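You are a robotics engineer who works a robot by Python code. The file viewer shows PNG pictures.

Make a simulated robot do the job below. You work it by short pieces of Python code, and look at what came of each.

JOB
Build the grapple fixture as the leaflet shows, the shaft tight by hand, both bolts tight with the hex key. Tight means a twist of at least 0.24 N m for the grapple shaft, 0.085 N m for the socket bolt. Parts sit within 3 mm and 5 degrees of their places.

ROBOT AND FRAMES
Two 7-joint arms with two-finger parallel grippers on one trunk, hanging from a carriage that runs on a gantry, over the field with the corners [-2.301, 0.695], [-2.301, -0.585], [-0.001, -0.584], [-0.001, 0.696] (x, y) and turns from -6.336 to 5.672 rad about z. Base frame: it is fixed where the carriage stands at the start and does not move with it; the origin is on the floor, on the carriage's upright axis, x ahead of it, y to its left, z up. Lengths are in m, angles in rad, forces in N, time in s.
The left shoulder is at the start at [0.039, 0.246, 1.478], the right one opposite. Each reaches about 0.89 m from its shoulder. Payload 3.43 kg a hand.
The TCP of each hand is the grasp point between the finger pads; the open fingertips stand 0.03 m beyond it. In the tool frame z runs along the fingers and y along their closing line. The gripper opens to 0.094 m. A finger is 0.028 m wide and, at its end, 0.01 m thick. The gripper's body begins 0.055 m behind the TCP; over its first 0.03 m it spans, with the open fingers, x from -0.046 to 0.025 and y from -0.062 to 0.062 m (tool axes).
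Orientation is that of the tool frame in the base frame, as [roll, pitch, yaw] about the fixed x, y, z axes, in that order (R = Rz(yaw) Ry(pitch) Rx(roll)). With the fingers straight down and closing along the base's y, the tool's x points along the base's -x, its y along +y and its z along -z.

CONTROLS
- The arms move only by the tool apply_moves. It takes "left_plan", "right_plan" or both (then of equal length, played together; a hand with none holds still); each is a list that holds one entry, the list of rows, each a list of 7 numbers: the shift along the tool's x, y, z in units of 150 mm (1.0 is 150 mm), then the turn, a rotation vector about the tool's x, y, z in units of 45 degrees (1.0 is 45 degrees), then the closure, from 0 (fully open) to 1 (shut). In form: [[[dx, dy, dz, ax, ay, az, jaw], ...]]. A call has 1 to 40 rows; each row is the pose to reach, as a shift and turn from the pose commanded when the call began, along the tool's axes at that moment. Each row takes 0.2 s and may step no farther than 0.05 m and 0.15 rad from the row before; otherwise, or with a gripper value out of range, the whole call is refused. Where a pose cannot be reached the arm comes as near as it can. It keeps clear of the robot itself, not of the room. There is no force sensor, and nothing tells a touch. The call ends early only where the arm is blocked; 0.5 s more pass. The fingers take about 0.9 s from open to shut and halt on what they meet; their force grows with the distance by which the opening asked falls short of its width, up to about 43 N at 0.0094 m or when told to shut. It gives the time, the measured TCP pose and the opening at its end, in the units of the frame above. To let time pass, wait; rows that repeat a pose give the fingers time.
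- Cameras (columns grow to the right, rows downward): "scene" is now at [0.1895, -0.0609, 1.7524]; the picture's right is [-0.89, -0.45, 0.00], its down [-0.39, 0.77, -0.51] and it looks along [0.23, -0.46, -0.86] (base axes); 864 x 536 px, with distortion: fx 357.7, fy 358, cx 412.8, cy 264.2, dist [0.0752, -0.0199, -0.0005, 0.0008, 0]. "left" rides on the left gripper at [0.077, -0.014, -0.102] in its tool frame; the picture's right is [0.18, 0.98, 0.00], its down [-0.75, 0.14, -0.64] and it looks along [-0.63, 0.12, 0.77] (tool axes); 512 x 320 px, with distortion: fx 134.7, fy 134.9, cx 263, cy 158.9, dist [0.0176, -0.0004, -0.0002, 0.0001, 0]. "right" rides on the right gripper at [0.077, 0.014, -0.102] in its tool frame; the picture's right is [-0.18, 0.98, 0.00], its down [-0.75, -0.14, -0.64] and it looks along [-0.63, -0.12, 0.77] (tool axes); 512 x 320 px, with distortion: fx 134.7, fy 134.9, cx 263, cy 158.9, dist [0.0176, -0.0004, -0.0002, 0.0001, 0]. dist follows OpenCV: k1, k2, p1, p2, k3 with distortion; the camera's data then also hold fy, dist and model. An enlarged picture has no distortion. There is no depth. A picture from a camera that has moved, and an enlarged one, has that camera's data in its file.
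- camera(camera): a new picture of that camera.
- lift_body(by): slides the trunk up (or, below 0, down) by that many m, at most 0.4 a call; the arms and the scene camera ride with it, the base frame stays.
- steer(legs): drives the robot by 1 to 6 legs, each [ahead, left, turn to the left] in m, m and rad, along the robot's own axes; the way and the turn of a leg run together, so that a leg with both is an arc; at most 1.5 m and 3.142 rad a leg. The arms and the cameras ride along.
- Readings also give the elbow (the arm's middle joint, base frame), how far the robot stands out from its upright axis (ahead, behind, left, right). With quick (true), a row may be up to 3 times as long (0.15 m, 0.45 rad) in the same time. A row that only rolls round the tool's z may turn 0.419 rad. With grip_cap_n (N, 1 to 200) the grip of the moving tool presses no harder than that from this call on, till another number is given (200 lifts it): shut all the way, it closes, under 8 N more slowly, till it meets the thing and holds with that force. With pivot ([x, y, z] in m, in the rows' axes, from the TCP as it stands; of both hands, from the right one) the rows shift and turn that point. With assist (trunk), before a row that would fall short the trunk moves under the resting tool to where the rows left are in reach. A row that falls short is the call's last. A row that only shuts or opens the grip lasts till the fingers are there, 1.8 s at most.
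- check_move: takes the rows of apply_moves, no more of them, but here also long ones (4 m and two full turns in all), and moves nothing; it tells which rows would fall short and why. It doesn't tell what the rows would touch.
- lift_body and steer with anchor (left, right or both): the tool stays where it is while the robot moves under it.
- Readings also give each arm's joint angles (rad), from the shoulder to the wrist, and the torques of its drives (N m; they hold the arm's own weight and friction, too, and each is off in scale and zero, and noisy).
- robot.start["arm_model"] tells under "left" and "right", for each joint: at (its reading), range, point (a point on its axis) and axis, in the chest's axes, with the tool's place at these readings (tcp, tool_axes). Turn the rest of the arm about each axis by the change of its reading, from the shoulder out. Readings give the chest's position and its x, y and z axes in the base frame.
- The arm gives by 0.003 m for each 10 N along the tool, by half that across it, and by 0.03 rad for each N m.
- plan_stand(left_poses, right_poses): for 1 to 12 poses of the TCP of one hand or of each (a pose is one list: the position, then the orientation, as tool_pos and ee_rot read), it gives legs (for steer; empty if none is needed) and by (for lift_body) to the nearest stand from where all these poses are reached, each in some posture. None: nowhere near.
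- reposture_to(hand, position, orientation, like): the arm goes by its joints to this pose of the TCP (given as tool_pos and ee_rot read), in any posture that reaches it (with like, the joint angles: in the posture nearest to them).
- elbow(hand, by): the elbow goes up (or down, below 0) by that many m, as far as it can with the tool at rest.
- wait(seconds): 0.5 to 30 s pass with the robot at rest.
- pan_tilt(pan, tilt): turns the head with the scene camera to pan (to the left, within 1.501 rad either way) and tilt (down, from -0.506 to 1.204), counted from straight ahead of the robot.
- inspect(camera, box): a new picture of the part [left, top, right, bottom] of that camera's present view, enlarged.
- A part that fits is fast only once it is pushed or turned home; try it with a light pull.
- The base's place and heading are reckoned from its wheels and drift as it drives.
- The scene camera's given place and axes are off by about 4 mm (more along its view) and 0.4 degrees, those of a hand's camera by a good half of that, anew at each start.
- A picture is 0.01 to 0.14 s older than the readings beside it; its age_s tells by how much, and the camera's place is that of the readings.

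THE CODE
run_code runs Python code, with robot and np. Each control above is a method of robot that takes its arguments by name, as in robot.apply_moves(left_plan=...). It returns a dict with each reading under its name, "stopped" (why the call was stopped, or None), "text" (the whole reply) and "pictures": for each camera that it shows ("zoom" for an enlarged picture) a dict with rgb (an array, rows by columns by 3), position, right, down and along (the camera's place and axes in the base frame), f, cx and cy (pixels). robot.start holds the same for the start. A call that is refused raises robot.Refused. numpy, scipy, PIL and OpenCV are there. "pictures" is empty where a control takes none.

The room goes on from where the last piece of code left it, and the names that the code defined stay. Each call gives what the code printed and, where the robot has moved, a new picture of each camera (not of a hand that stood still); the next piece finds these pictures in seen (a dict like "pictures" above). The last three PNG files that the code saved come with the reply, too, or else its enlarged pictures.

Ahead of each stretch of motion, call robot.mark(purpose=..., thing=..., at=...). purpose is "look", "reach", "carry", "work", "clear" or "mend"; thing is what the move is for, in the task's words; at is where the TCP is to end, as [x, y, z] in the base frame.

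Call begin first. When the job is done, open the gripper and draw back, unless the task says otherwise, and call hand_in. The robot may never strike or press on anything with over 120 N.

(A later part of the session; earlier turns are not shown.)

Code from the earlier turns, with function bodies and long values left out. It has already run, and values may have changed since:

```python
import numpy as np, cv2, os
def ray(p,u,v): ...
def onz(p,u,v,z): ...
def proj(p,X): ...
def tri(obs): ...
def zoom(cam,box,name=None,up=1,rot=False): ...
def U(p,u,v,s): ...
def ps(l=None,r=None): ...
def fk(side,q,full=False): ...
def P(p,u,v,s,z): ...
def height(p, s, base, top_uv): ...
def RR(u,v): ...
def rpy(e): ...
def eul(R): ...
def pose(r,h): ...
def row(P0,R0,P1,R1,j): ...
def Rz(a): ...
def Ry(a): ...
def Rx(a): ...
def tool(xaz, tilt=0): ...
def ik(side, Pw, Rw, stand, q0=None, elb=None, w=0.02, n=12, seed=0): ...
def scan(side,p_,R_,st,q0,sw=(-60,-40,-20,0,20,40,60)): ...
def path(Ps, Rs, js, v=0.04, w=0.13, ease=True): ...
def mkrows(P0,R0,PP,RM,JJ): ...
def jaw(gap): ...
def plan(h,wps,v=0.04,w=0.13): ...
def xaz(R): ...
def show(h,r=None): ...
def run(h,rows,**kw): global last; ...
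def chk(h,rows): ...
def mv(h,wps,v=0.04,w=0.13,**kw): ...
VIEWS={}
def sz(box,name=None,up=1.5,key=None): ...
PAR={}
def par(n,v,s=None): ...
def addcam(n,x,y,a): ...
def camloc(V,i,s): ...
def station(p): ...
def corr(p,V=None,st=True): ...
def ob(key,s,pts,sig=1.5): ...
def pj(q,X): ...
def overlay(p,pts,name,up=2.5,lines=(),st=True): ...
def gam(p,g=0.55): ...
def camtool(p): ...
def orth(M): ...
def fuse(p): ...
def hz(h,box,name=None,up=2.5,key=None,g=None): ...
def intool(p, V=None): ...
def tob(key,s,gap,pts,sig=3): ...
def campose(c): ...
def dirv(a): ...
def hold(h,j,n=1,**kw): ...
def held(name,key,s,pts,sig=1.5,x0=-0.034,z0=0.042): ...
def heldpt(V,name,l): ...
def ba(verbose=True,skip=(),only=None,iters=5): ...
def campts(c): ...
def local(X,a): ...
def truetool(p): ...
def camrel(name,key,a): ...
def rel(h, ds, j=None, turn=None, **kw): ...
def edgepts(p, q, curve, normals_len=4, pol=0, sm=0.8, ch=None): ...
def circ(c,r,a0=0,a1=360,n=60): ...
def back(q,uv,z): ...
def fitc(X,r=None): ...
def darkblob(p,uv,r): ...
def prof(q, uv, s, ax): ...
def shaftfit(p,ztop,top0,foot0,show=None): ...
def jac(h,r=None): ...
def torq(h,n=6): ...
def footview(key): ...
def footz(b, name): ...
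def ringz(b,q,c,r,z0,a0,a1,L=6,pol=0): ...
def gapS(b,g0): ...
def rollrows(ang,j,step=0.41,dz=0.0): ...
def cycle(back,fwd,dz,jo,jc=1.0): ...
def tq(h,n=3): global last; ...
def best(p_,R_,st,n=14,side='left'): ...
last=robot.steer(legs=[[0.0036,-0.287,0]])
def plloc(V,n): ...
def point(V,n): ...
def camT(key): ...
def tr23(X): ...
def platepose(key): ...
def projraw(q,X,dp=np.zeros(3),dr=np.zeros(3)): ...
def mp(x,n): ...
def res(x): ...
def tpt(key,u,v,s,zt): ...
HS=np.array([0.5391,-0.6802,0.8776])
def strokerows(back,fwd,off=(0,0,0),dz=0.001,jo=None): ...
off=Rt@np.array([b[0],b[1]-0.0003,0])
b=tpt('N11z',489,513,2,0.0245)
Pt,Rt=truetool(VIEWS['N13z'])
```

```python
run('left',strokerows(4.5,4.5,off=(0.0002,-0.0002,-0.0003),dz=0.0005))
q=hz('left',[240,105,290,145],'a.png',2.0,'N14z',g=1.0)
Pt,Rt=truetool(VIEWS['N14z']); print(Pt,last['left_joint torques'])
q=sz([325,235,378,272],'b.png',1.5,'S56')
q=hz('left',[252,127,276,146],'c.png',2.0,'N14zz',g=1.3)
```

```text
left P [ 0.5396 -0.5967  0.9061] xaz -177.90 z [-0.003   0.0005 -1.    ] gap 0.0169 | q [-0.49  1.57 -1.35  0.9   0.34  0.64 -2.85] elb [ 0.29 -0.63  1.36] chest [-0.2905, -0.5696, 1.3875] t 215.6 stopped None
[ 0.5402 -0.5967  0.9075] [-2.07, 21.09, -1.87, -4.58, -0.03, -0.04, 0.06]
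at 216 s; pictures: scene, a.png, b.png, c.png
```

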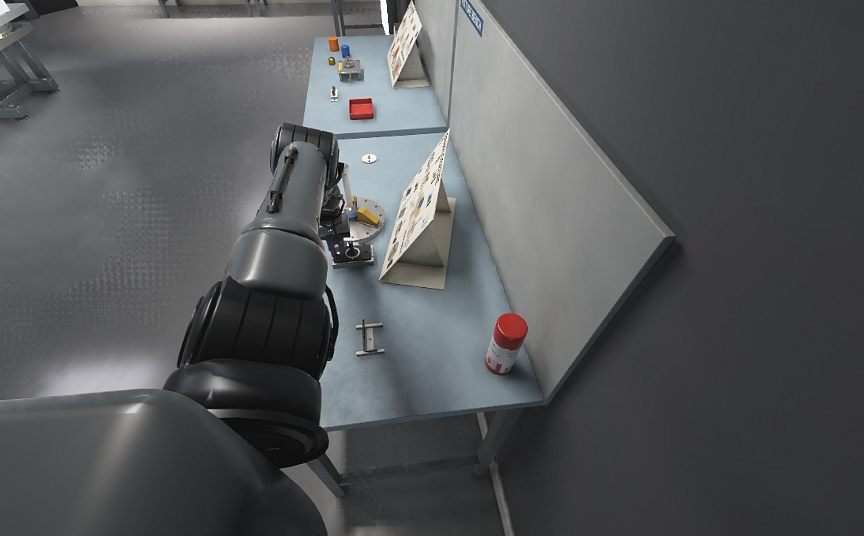

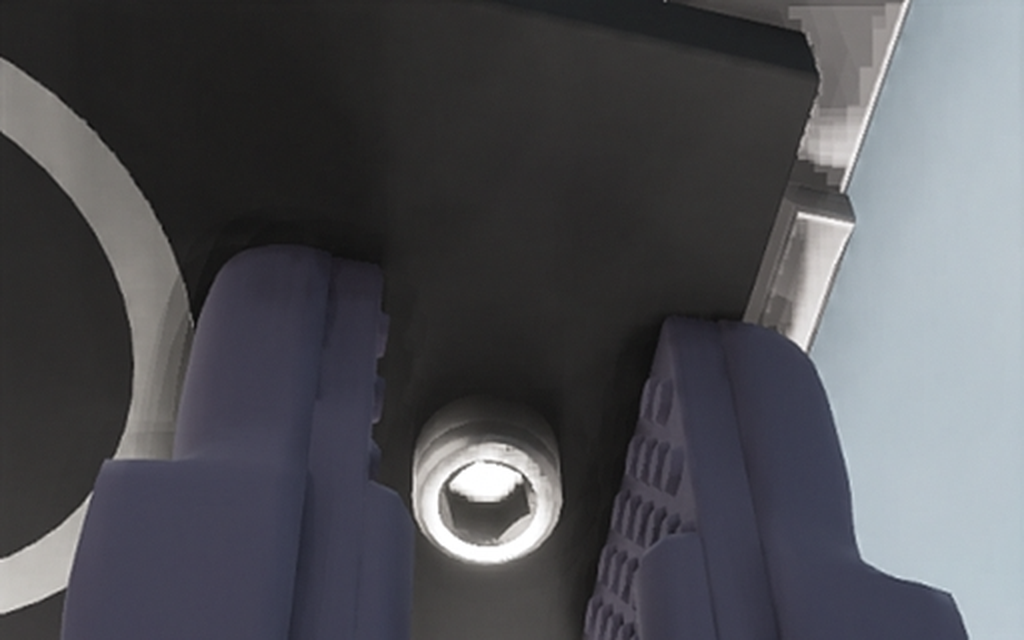

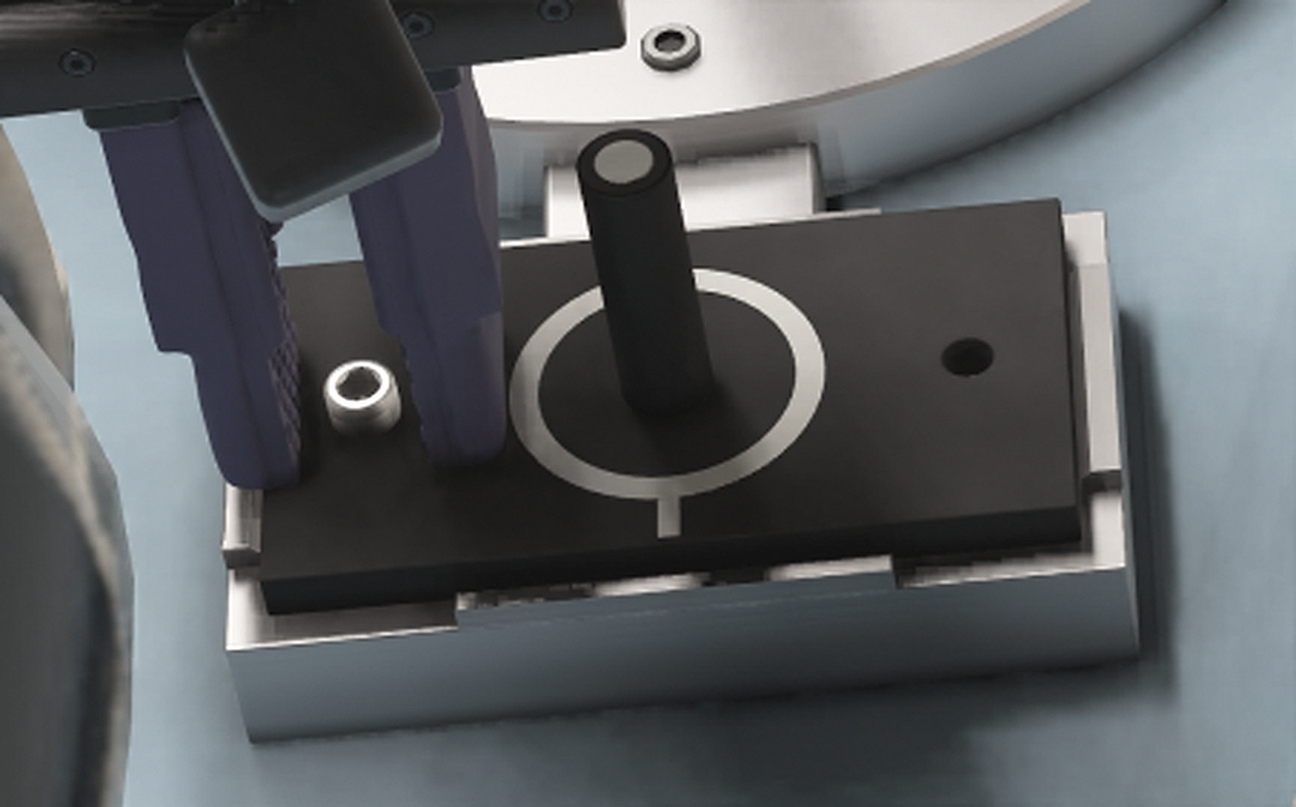

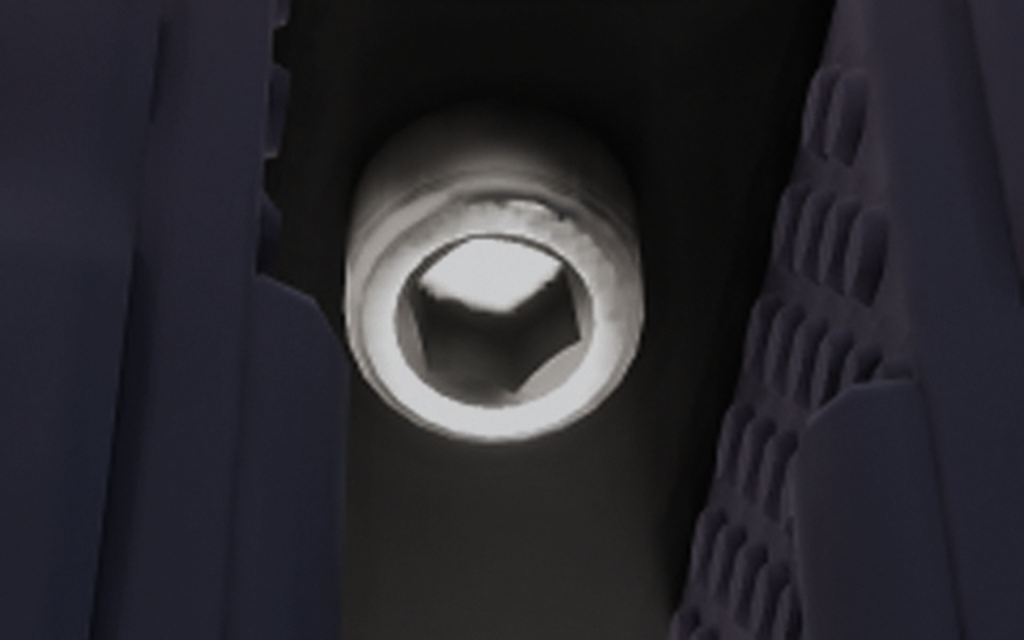

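```python
def hexang(key,cen,verts,s,z):
    q=corr(VIEWS[key]); c=P(q,cen[0],cen[1],s,z); out=[]
    for v in verts:
        d=P(q,v[0],v[1],s,z)-c; out.append((np.degrees(np.arctan2(d[1],d[0])),np.linalg.norm(d)))
    a=np.array([o[0] for o in out]); m=np.degrees(np.angle(np.mean(np.exp(6j*np.radians(a)))))/6
    print('centre',c,'verts',np.round(out,4).tolist(),'vertex azimuth mod 60:',round(m,1)); return m
hexN=hexang('N14zz',(496,319),[(580,340),(512,392),(428,375),(413,297),(565,265)],2,0.8836)
P0,R0=pose(last,'left')
bB=point(PAR,'bB'); j=jaw(0.021)
wps=[(P0+[0,0,0.022],R0,j),(P0+[-0.03,0.018,0.045],tool(-150),j),((P0+bB)/2+[0,0,0.07],tool(-90),j),(bB+[0.025,-0.014,0.075],tool(-25),j),(bB+[0.002,-0.001,0.058],tool(-10),j),(bB+[0,0,0.044],tool(-10),j)]
rows=plan('left',wps,v=0.035,w=0.30)
print(len(rows),np.round(rows[-1],3))
x=chk('left',rows); print(x['text'][:300])
if 'short' not in x['text']:
    robot.mark(purpose='reach',thing='socket bolt',at=[0.298,-0.4645,0.895])
    try:
        run('left',rows)
    except robot.Refused as e:
        print('refused',e)
        rows=plan('left',wps,v=0.035,w=0.14); run('left',rows)
    q=hz('left',[225,95,305,150],'a.png',2.5,'O1',g=0.8)
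    print(truetool(VIEWS['O1']))
    q=sz([330,240,378,272],'b.png',1.5,'S57')
```

```text
centre [ 0.5386 -0.5966  0.8836] verts [[86.5084, 0.0029], [23.5381, 0.0028], [-34.1016, 0.0031], [-94.3984, 0.0028], [144.4373, 0.003]] vertex azimuth mod 60: 25.2
24 [ 1.576  0.94  -0.06   0.006  0.001 -3.731  0.777]
24 rows: every row is in reach
every row is in reach
left P [ 0.298  -0.4646  0.9184] xaz -10.03 z [ 0.0013  0.0014 -1.    ] gap 0.0206 | q [-0.05  1.75 -2.12  1.83  0.59 -0.04 -0.26] elb [ 0.29 -0.63  1.42] chest [-0.2894, -0.5689, 1.3869] t 220.9 stopped None
(array([ 0.297 , -0.4645,  0.9181]), array([[ 0.9849, -0.1729,  0.0013],
       [-0.1729, -0.9849,  0.001 ],
       [ 0.0011, -0.0012, -1.    ]]))
at 221 s; pictures: scene, left, a.png, b.png
```

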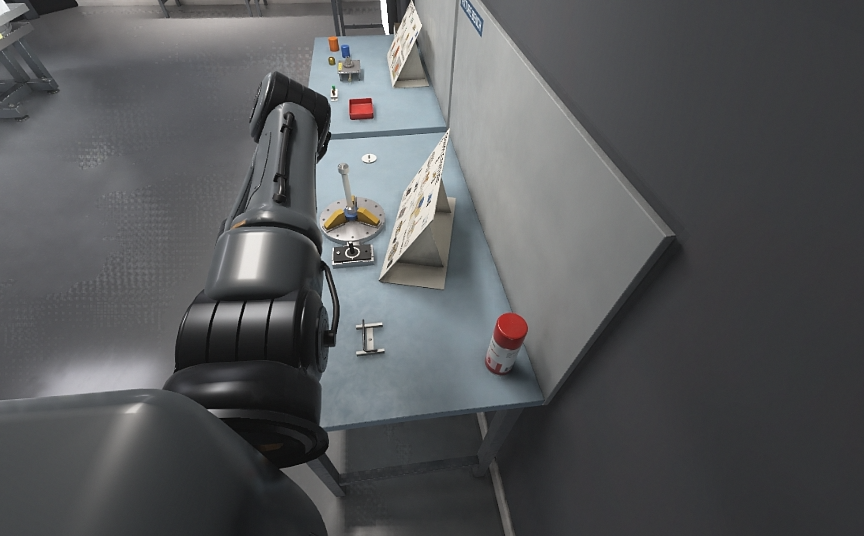

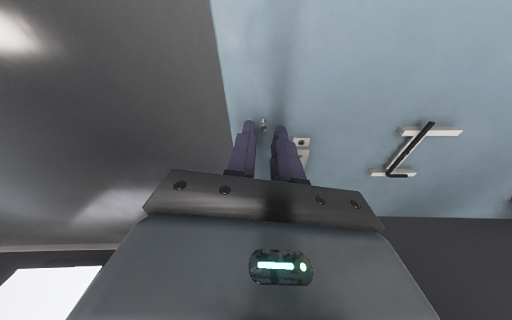

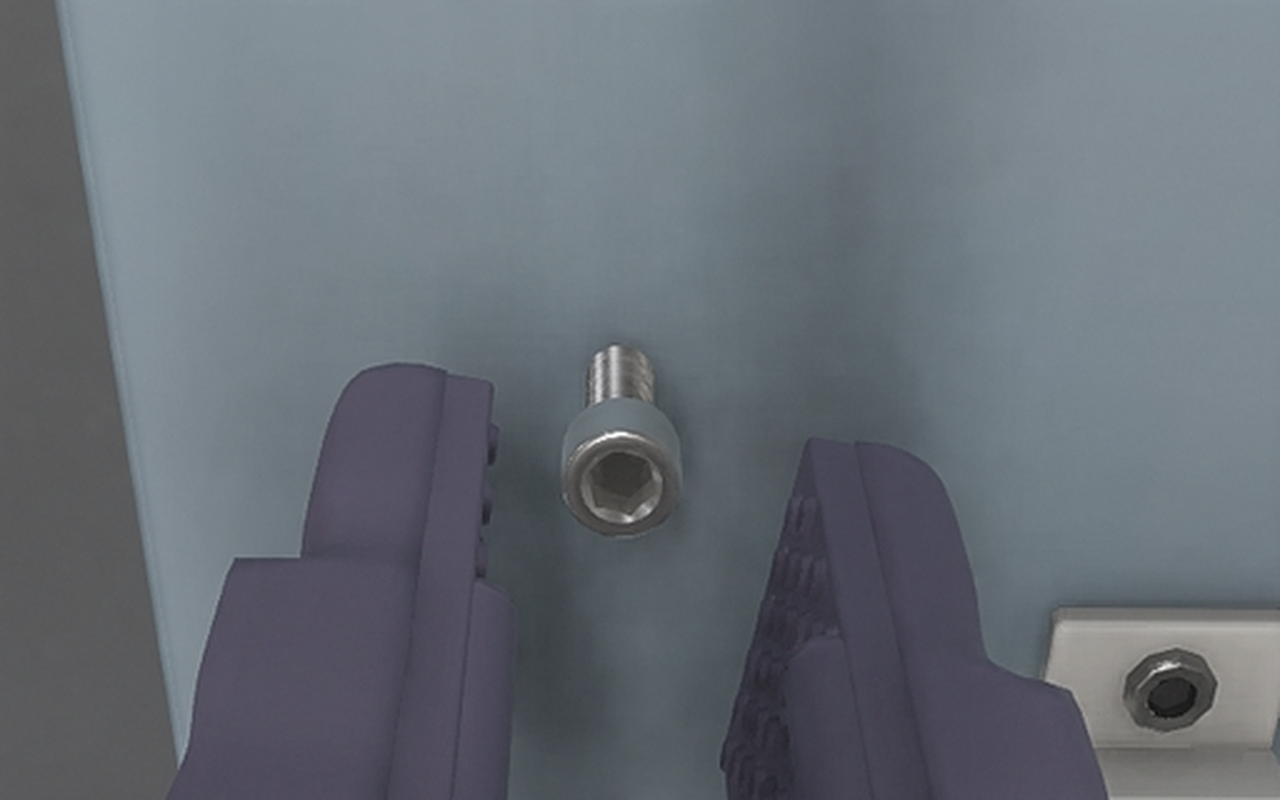

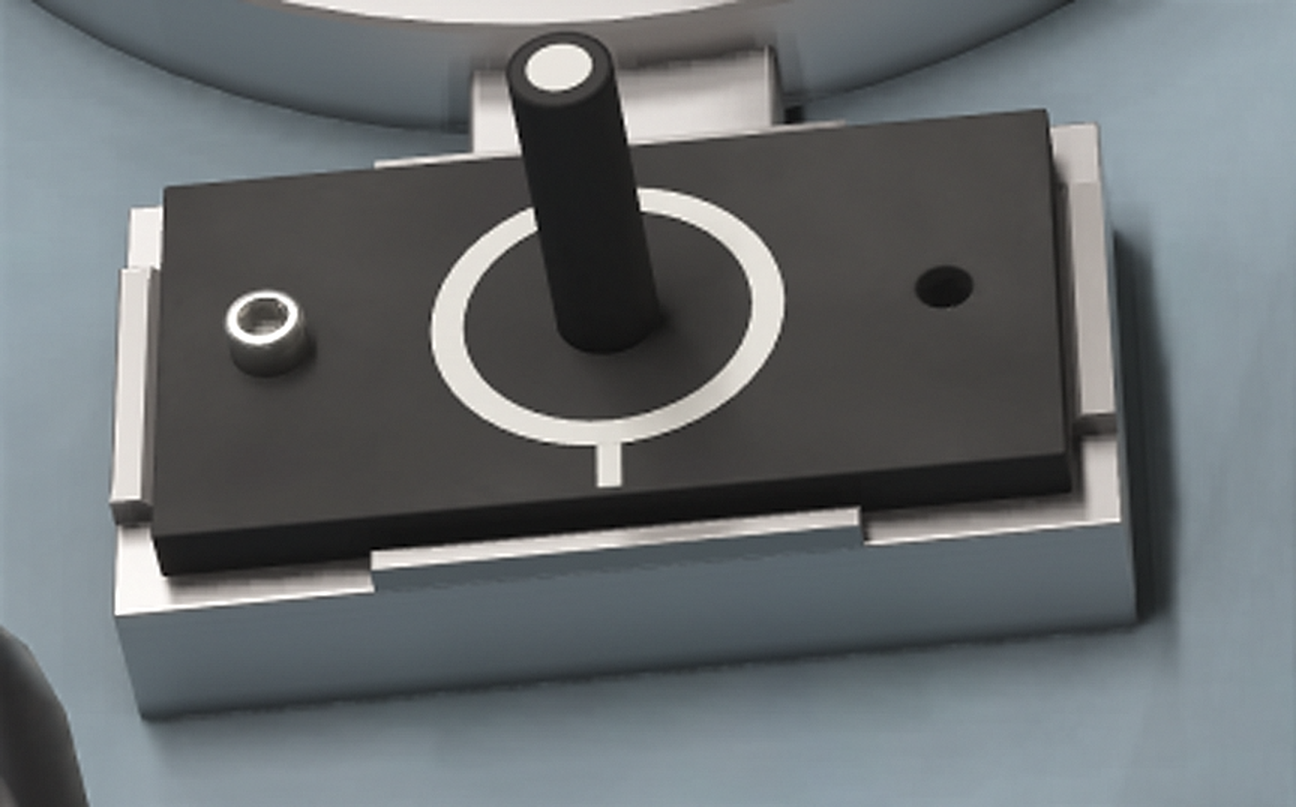

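```python
q=hz('left',[360,110,475,190],'b.png',2.5,'O1key',g=0.8)
ob('O1',2.5,{'bB':(622,483)}); ba(verbose=False)
bB=point(PAR,'bB'); Pt,Rt=truetool(VIEWS['O1']); print(bB,Rt.T@(bB-Pt))
b=tpt('O1',622,483,2.5,Pt[2]-0.872); print(b)
d=Rt@(b-[0,0.00035,0.023]); print(d)
dxy=np.r_[d[:2],0]
rel('left',[dxy+[0,0,-0.009],dxy+[0,0,-0.017],d],j=jaw(0.021))
q=hz('left',[240,110,290,150],'a.png',2.0,'O2',g=0.8)
Pt,Rt=truetool(VIEWS['O2']); print(Pt,Rt.T@(bB-Pt))
```

```text
rms 0.54 worst [('M0parts', 'bB', array([-0. ,  1.9])), ('M1', ('pl', ('b', 1, -1)), array([-1.6,  0.7])), ('M1', ('pl', ('c', 1, 1)), array([-0.3, -1.6])), ('T0', ('pad', 'pSW'), array([-1.2, -0.6]))]
[ 0.2975 -0.465   0.8726] [0.0002 0.0008 0.0452]
[-0.0001  0.0008  0.0458]
[-0.0002 -0.0004 -0.0228]
left P [ 0.298  -0.4647  0.8947] xaz -10.03 z [ 0.0016  0.0034 -1.    ] gap 0.0206 | q [-0.04  1.69 -2.12  1.78  0.58 -0.06 -0.23] elb [ 0.3  -0.62  1.4 ] chest [-0.2895, -0.5689, 1.3869] t 221.9 stopped None
[ 0.2971 -0.4652  0.8948] [ 0.0004 -0.0002  0.0222]
at 222 s; pictures: scene, left, b.png, a.png
```

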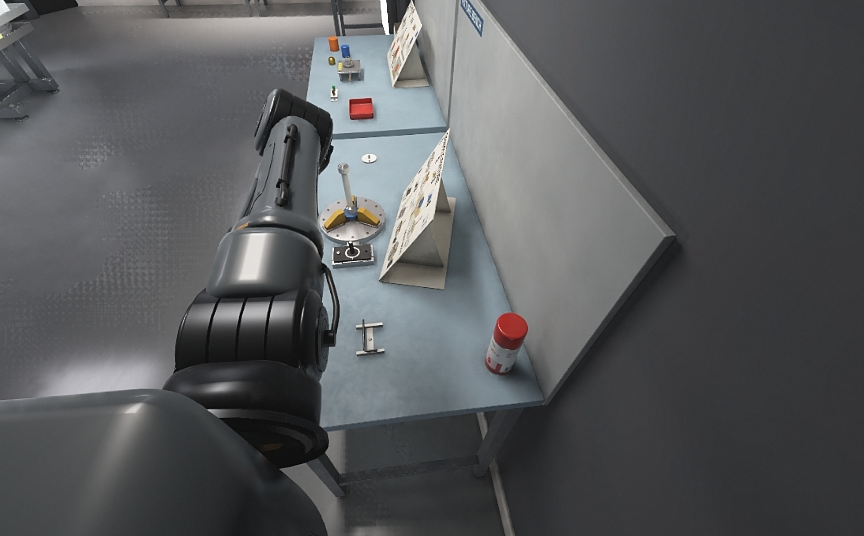

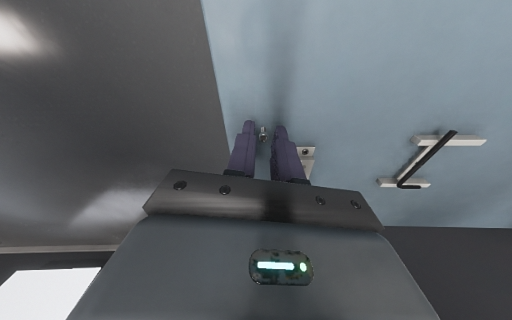

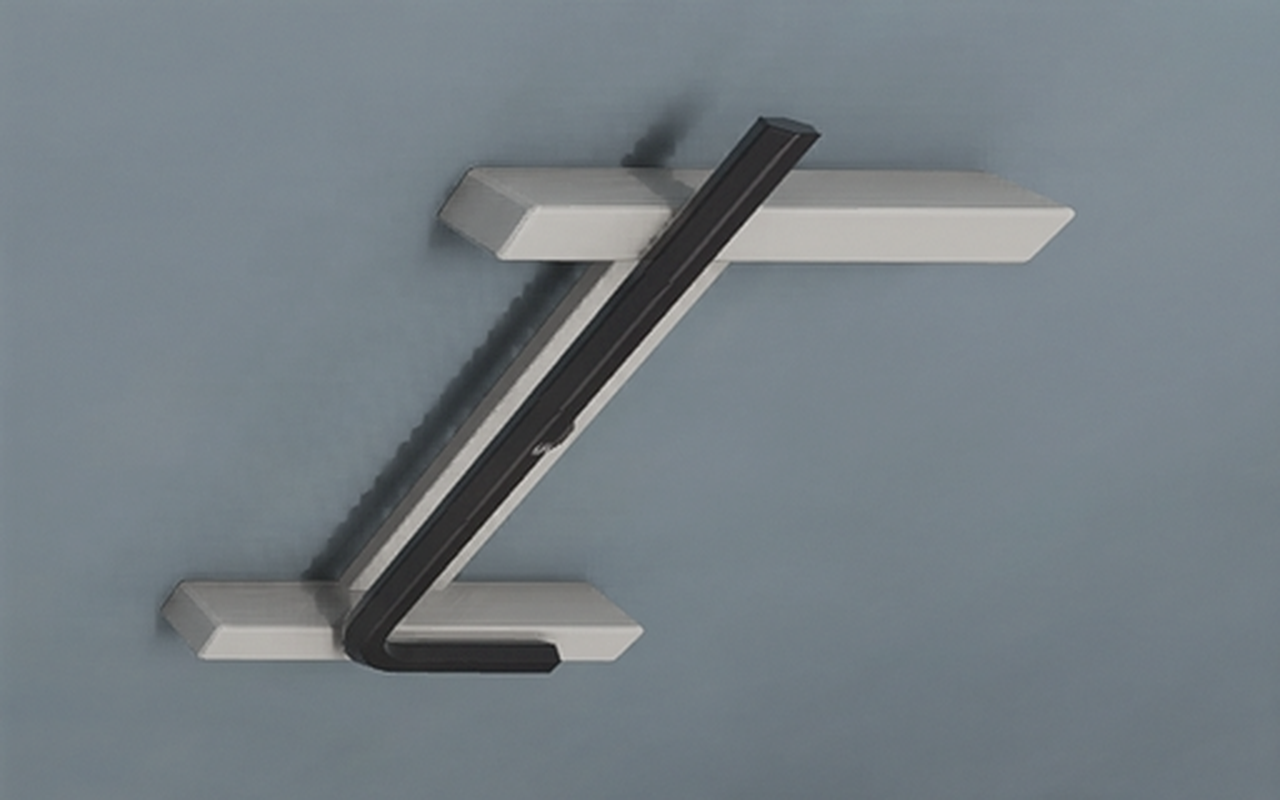

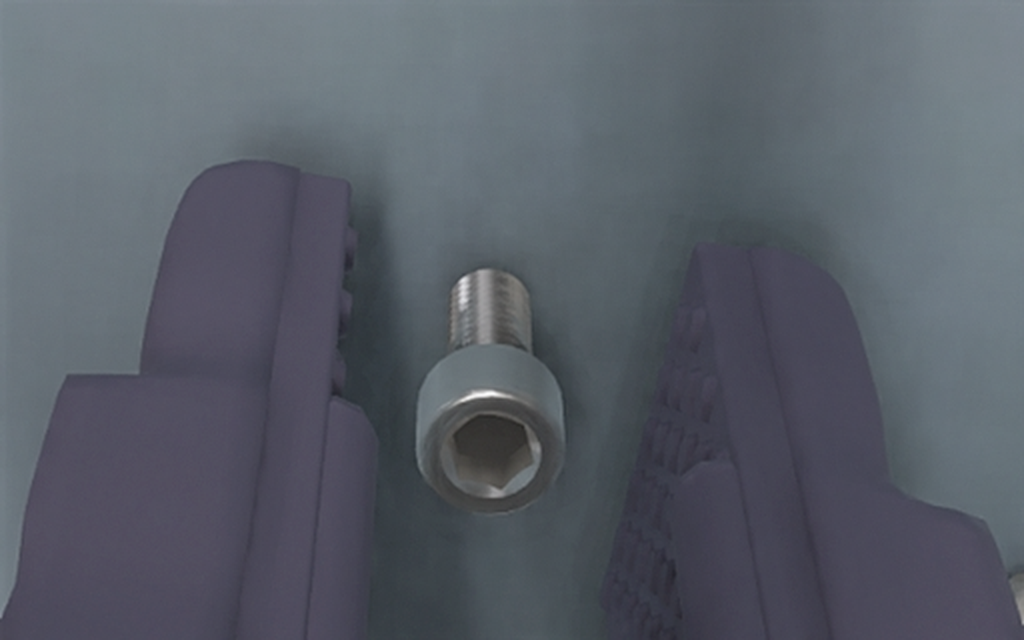

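```python
hold('left',1.0,grip_cap_n=10)
q=hz('left',[240,105,290,145],'b.png',2.0,'O3z',g=0.8)
gap=last['left_finger_gap']
if 0.008<gap<0.0105:
    P0,R0=pose(last,'left')
    tgt=HS+[-0.0003,-0.0002,0.052]
    wps=[(P0+[0,0,0.025],R0,1.0),(P0+[0.025,-0.025,0.06],tool(10),1.0),(np.array([0.42,-0.59,0.985]),tool(80),1.0),(HS+[-0.025,0.008,0.10],tool(145),1.0),(HS+[-0.003,0,0.078],tool(158),1.0),(tgt,tool(158),1.0)]
    rows=plan('left',wps,v=0.035,w=0.145)
    x=chk('left',rows); print(x['text'][:300])
    if 'short' not in x['text']:
        robot.mark(purpose='carry',thing='socket bolt',at=[0.539,-0.680,0.912])
        run('left',rows)
        q=hz('left',[200,85,330,170],'a.png',2.5,'O4',g=0.7)
        q=hz('left',[240,105,290,145],'c.png',2.0,'O4z',g=0.6)
        print(truetool(VIEWS['O4']))
```

```text
left P [ 0.2982 -0.4648  0.8947] xaz -10.03 z [ 0.0016  0.0034 -1.    ] gap 0.0093 | q [-0.04  1.69 -2.12  1.78  0.58 -0.06 -0.23] elb [ 0.3  -0.62  1.4 ] chest [-0.2894, -0.5689, 1.3869] t 223.3 stopped None
23 rows: every row is in reach
every row is in reach
left P [ 0.539  -0.6819  0.9315] xaz 157.85 z [ 0.0008 -0.0008 -1.    ] gap 0.0093 | q [ 0.5   1.65 -1.83  0.98 -0.31  0.64  2.59] elb [ 0.29 -0.63  1.38] chest [-0.2894, -0.5695, 1.3867] t 228.5 stopped None
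(array([ 0.5392, -0.6829,  0.9315]), array([[-0.9266,  0.376 ,  0.0019],
       [ 0.376 ,  0.9266, -0.0018],
       [-0.0024, -0.001 , -1.    ]]))
at 228 s; pictures: scene, left, b.png, a.png, c.png
```

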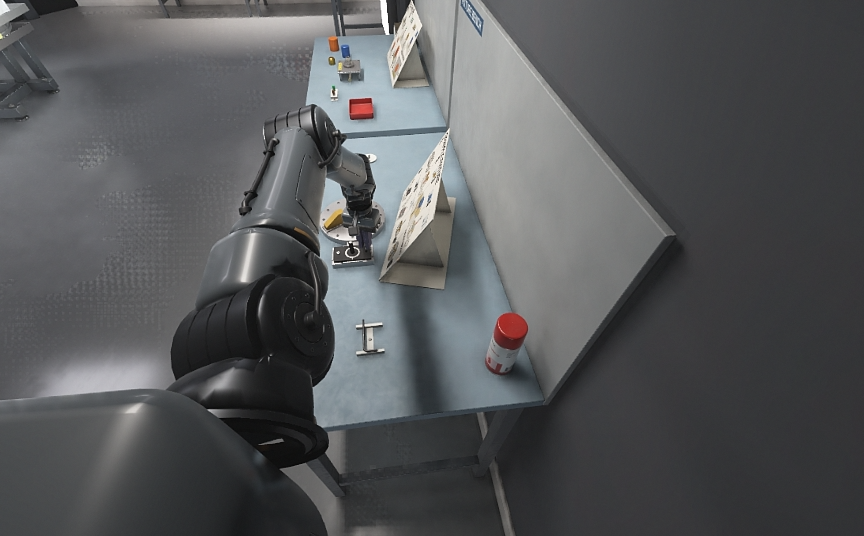

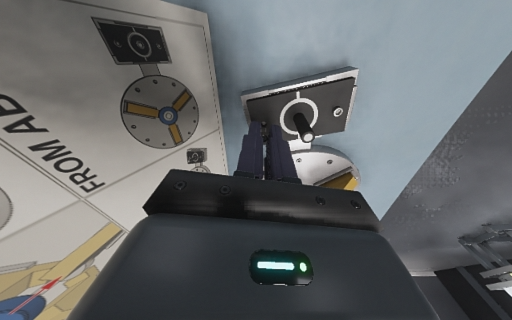

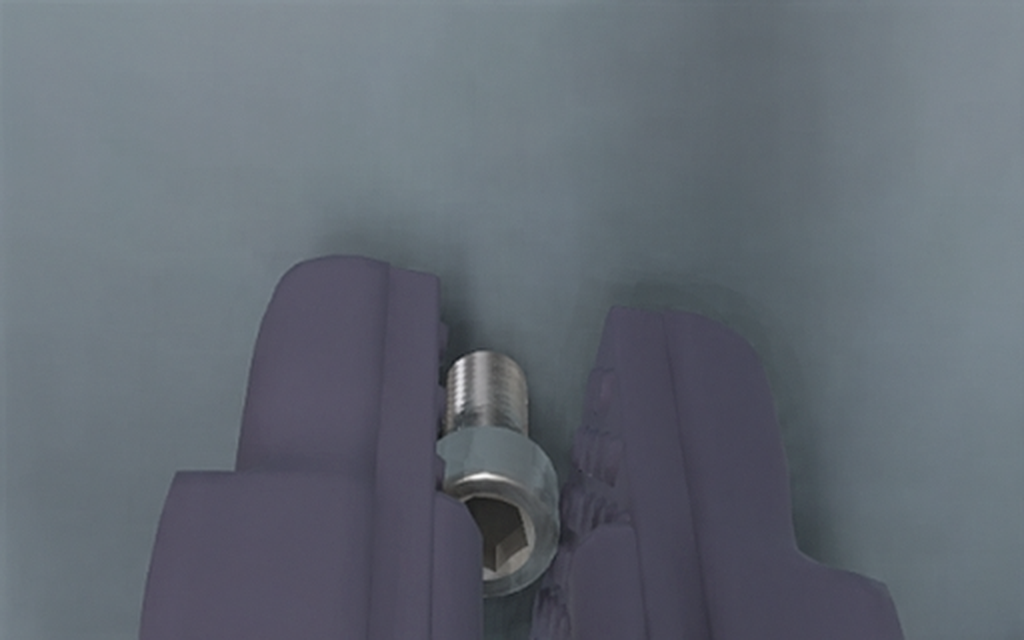

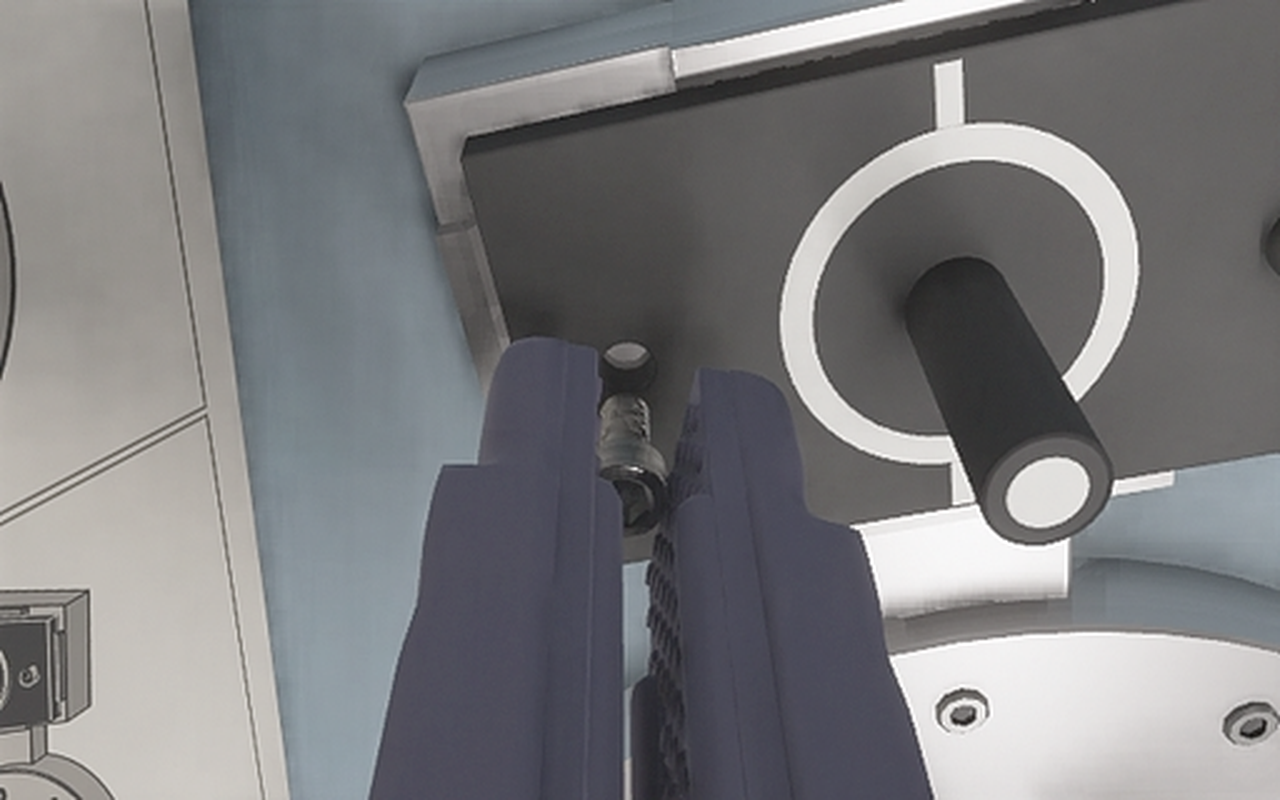

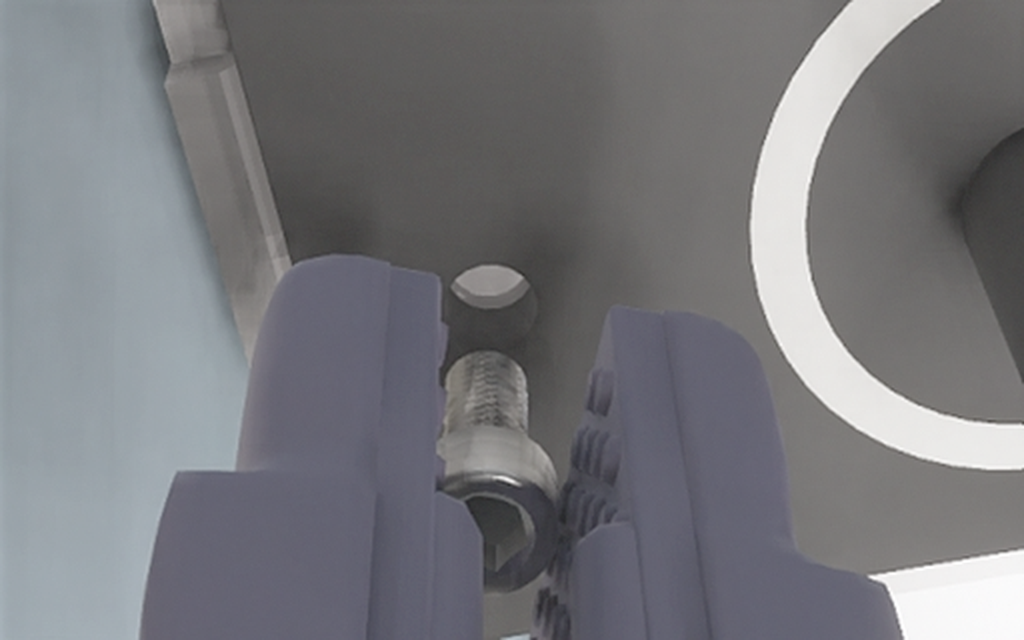

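```python
for uv in [(963,711),(1251,723)]:
    X=P(corr(VIEWS['O4']),uv[0],uv[1],2.5,0.8715); d=X[:2]-[PAR['bx'],PAR['by']]; print(np.degrees(np.arctan2(d[1],d[0])),np.linalg.norm(d))
ob('O4',2.5,{('pad','pSW'):(406,103),('s',180):(963,711),('s',150):(1251,723)}); ba(verbose=False)
Pt,Rt=truetool(VIEWS['O4']); print(Pt)
zt_=Pt[2]-0.8776
hole=tpt('O4z',491,304,2,zt_); print('hole',hole,Pt+Rt@hole,'dia',np.linalg.norm(tpt('O4z',446,301,2,zt_)-tpt('O4z',537,307,2,zt_)))
tip=np.array([tpt('O4z',486,351,2,0.044)[0]-0.0025,tpt('O4z',486,385,2,0.043)[1],0.044]); print('tip',tip)
d=Rt@np.r_[(hole-tip)[:2],0]; dz=-(zt_-0.044-0.0018); print(d,dz)
rel('left',[d+[0,0,dz*0.55],d+[0,0,dz]])
q=hz('left',[240,105,290,145],'c.png',2.0,'O5z',g=0.6)
Pt,Rt=truetool(VIEWS['O5z']); print(Pt)
```

```text
-178.9047917638398 0.09526741965970231
151.24561158599772 0.09436582800274623
rms 0.54 worst [('M0parts', 'bB', array([-0.2,  2.1])), ('M1', ('pl', ('b', 1, -1)), array([-1.6,  0.7])), ('M1', ('pl', ('c', 1, 1)), array([-0.3, -1.6])), ('T0', ('pad', 'pSW'), array([-1.1, -0.5]))]
[ 0.5394 -0.6818  0.9316]
hole [0.0012 0.0007 0.054 ] [ 0.5387 -0.6808  0.8776] dia 0.006967664548885015
tip [-0.0002  0.0005  0.044 ]
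[-0.0013  0.0008 -0.    ] -0.008198002486140176
left P [ 0.5376 -0.6808  0.9223] xaz 157.85 z [ 0.0008 -0.0008 -1.    ] gap 0.0093 | q [ 0.5   1.63 -1.85  0.96 -0.28  0.64  2.62] elb [ 0.29 -0.64  1.37] chest [-0.2895, -0.5696, 1.3867] t 229.3 stopped None
[ 0.5371 -0.6811  0.9219]
at 229 s; pictures: scene, left, c.png
```

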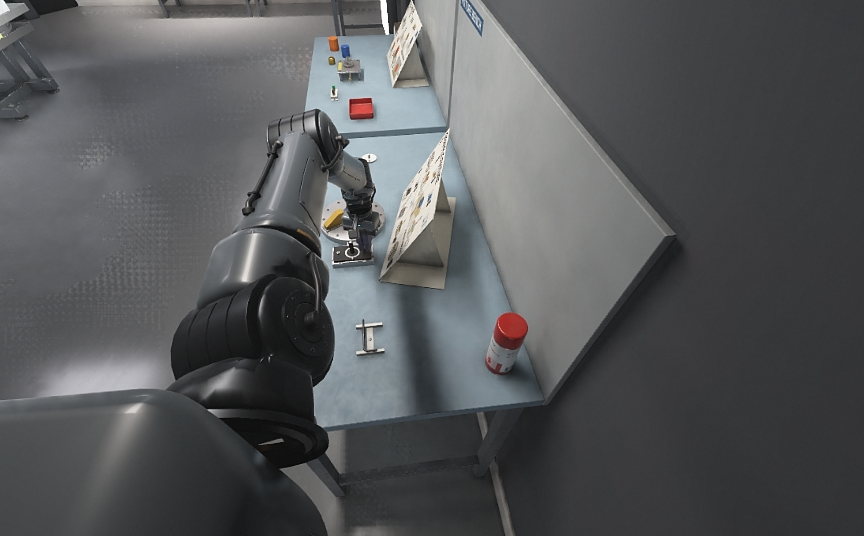

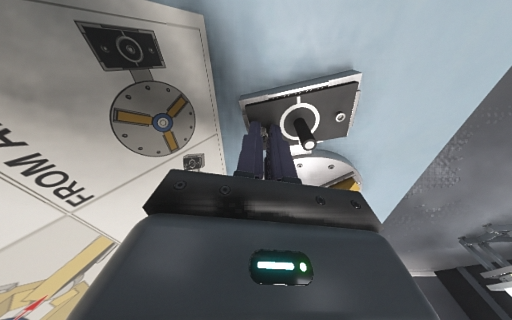

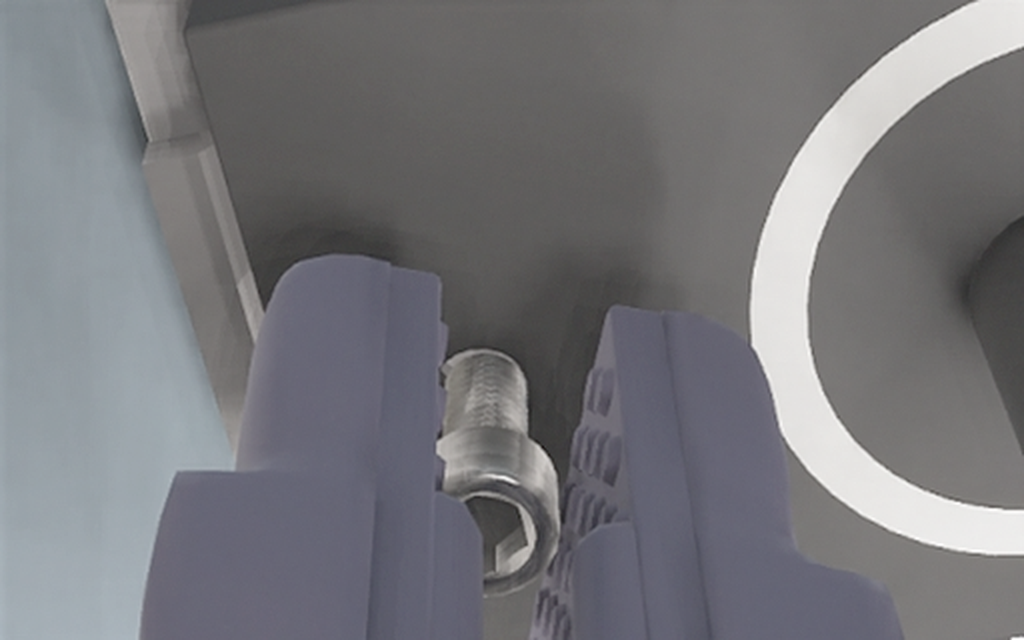

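```python
d=Rt@np.array([-0.0005,-0.0003,0.0])
rel('left',[d,d+[0,0,-0.002],d+[0,0,-0.0045],d+[0,0,-0.007]])
q=hz('left',[240,105,290,145],'c.png',2.0,'O6z',g=0.6)
Pt,Rt=truetool(VIEWS['O6z']); print(Pt,last['left_joint torques'])
```

```text
left P [ 0.5371 -0.6804  0.9163] xaz 157.85 z [ 0.0008 -0.0008 -1.    ] gap 0.0093 | q [ 0.49  1.61 -1.86  0.95 -0.25  0.64  2.64] elb [ 0.29 -0.64  1.37] chest [-0.2896, -0.5696, 1.3867] t 230.4 stopped None
[ 0.5369 -0.6811  0.9158] [0.01, 21.05, 1.49, -5.03, 0.08, 0.06, -0.12]
at 230 s; pictures: scene, left, c.png
```

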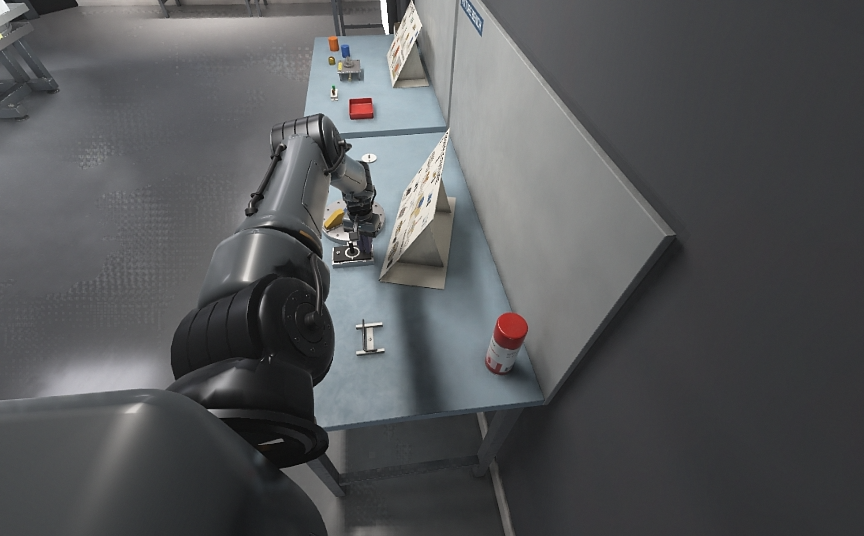

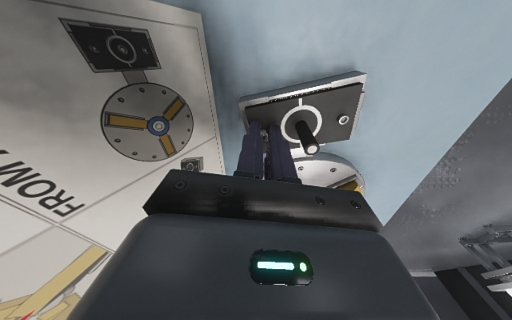

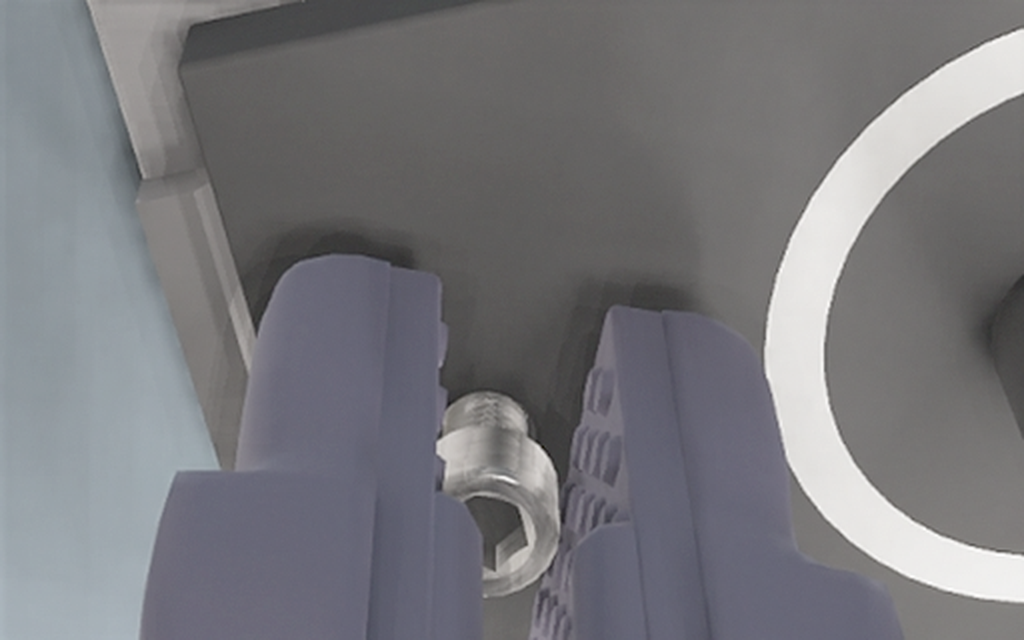

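```python
for uv in [(205,100),(275,680)]: print(P(corr(VIEWS['O4']),uv[0],uv[1],2.5,0.852))
robot.mark(purpose='work',thing='socket bolt',at=[0.539,-0.680,0.909])
d=Rt@np.array([-0.0003,0.0002,0.0])
rel('left',[d+[0,0,-0.002],d+[0,0,-0.004],d+[0,0,-0.0052]])
print(last['left_joint torques'])
q=hz('left',[240,105,290,145],'c.png',2.0,'O7z',g=0.6); print(truetool(VIEWS['O7z'])[0])
q7=last['left_joint angles'][6]
rr=rollrows(q7+2.85,1.0,0.41,0.0009); rr=[list(r) for r in rr]; rr.append(rr[-1][:6]+[jaw(0.017)])
run('left',rr)
q=hz('left',[240,105,290,145],'a.png',2.0,'O8z',g=0.9)
Pt,Rt=truetool(VIEWS['O8z']); print(Pt,last['left_joint torques'])
q=sz([325,235,378,272],'b.png',1.5,'S58')
```

```text
[ 0.5025 -0.7303  0.852 ]
[ 0.5982 -0.7583  0.852 ]
left P [ 0.5383 -0.6809  0.9112] xaz 157.85 z [ 0.0008 -0.0008 -1.    ] gap 0.0093 | q [ 0.48  1.6  -1.87  0.93 -0.23  0.65  2.66] elb [ 0.29 -0.64  1.36] chest [-0.2894, -0.5696, 1.3868] t 231.2 stopped None
[0.15, 19.97, 0.89, -4.87, 0.04, -0.1, -0.01]
[ 0.5388 -0.681   0.9107]
left P [ 0.5372 -0.6794  0.9089] xaz -157.56 z [ 0.0031 -0.0048 -1.    ] gap 0.0171 | q [ 0.14  1.6  -1.56  0.93 -0.18  0.65 -2.81] elb [ 0.3  -0.64  1.36] chest [-0.2894, -0.5696, 1.3867] t 234.7 stopped None
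[ 0.5372 -0.6798  0.9097] [1.19, 22.99, 1.53, -5.1, -0.07, 0.17, 0.03]
at 235 s; pictures: scene, left, c.png, a.png, b.png
```

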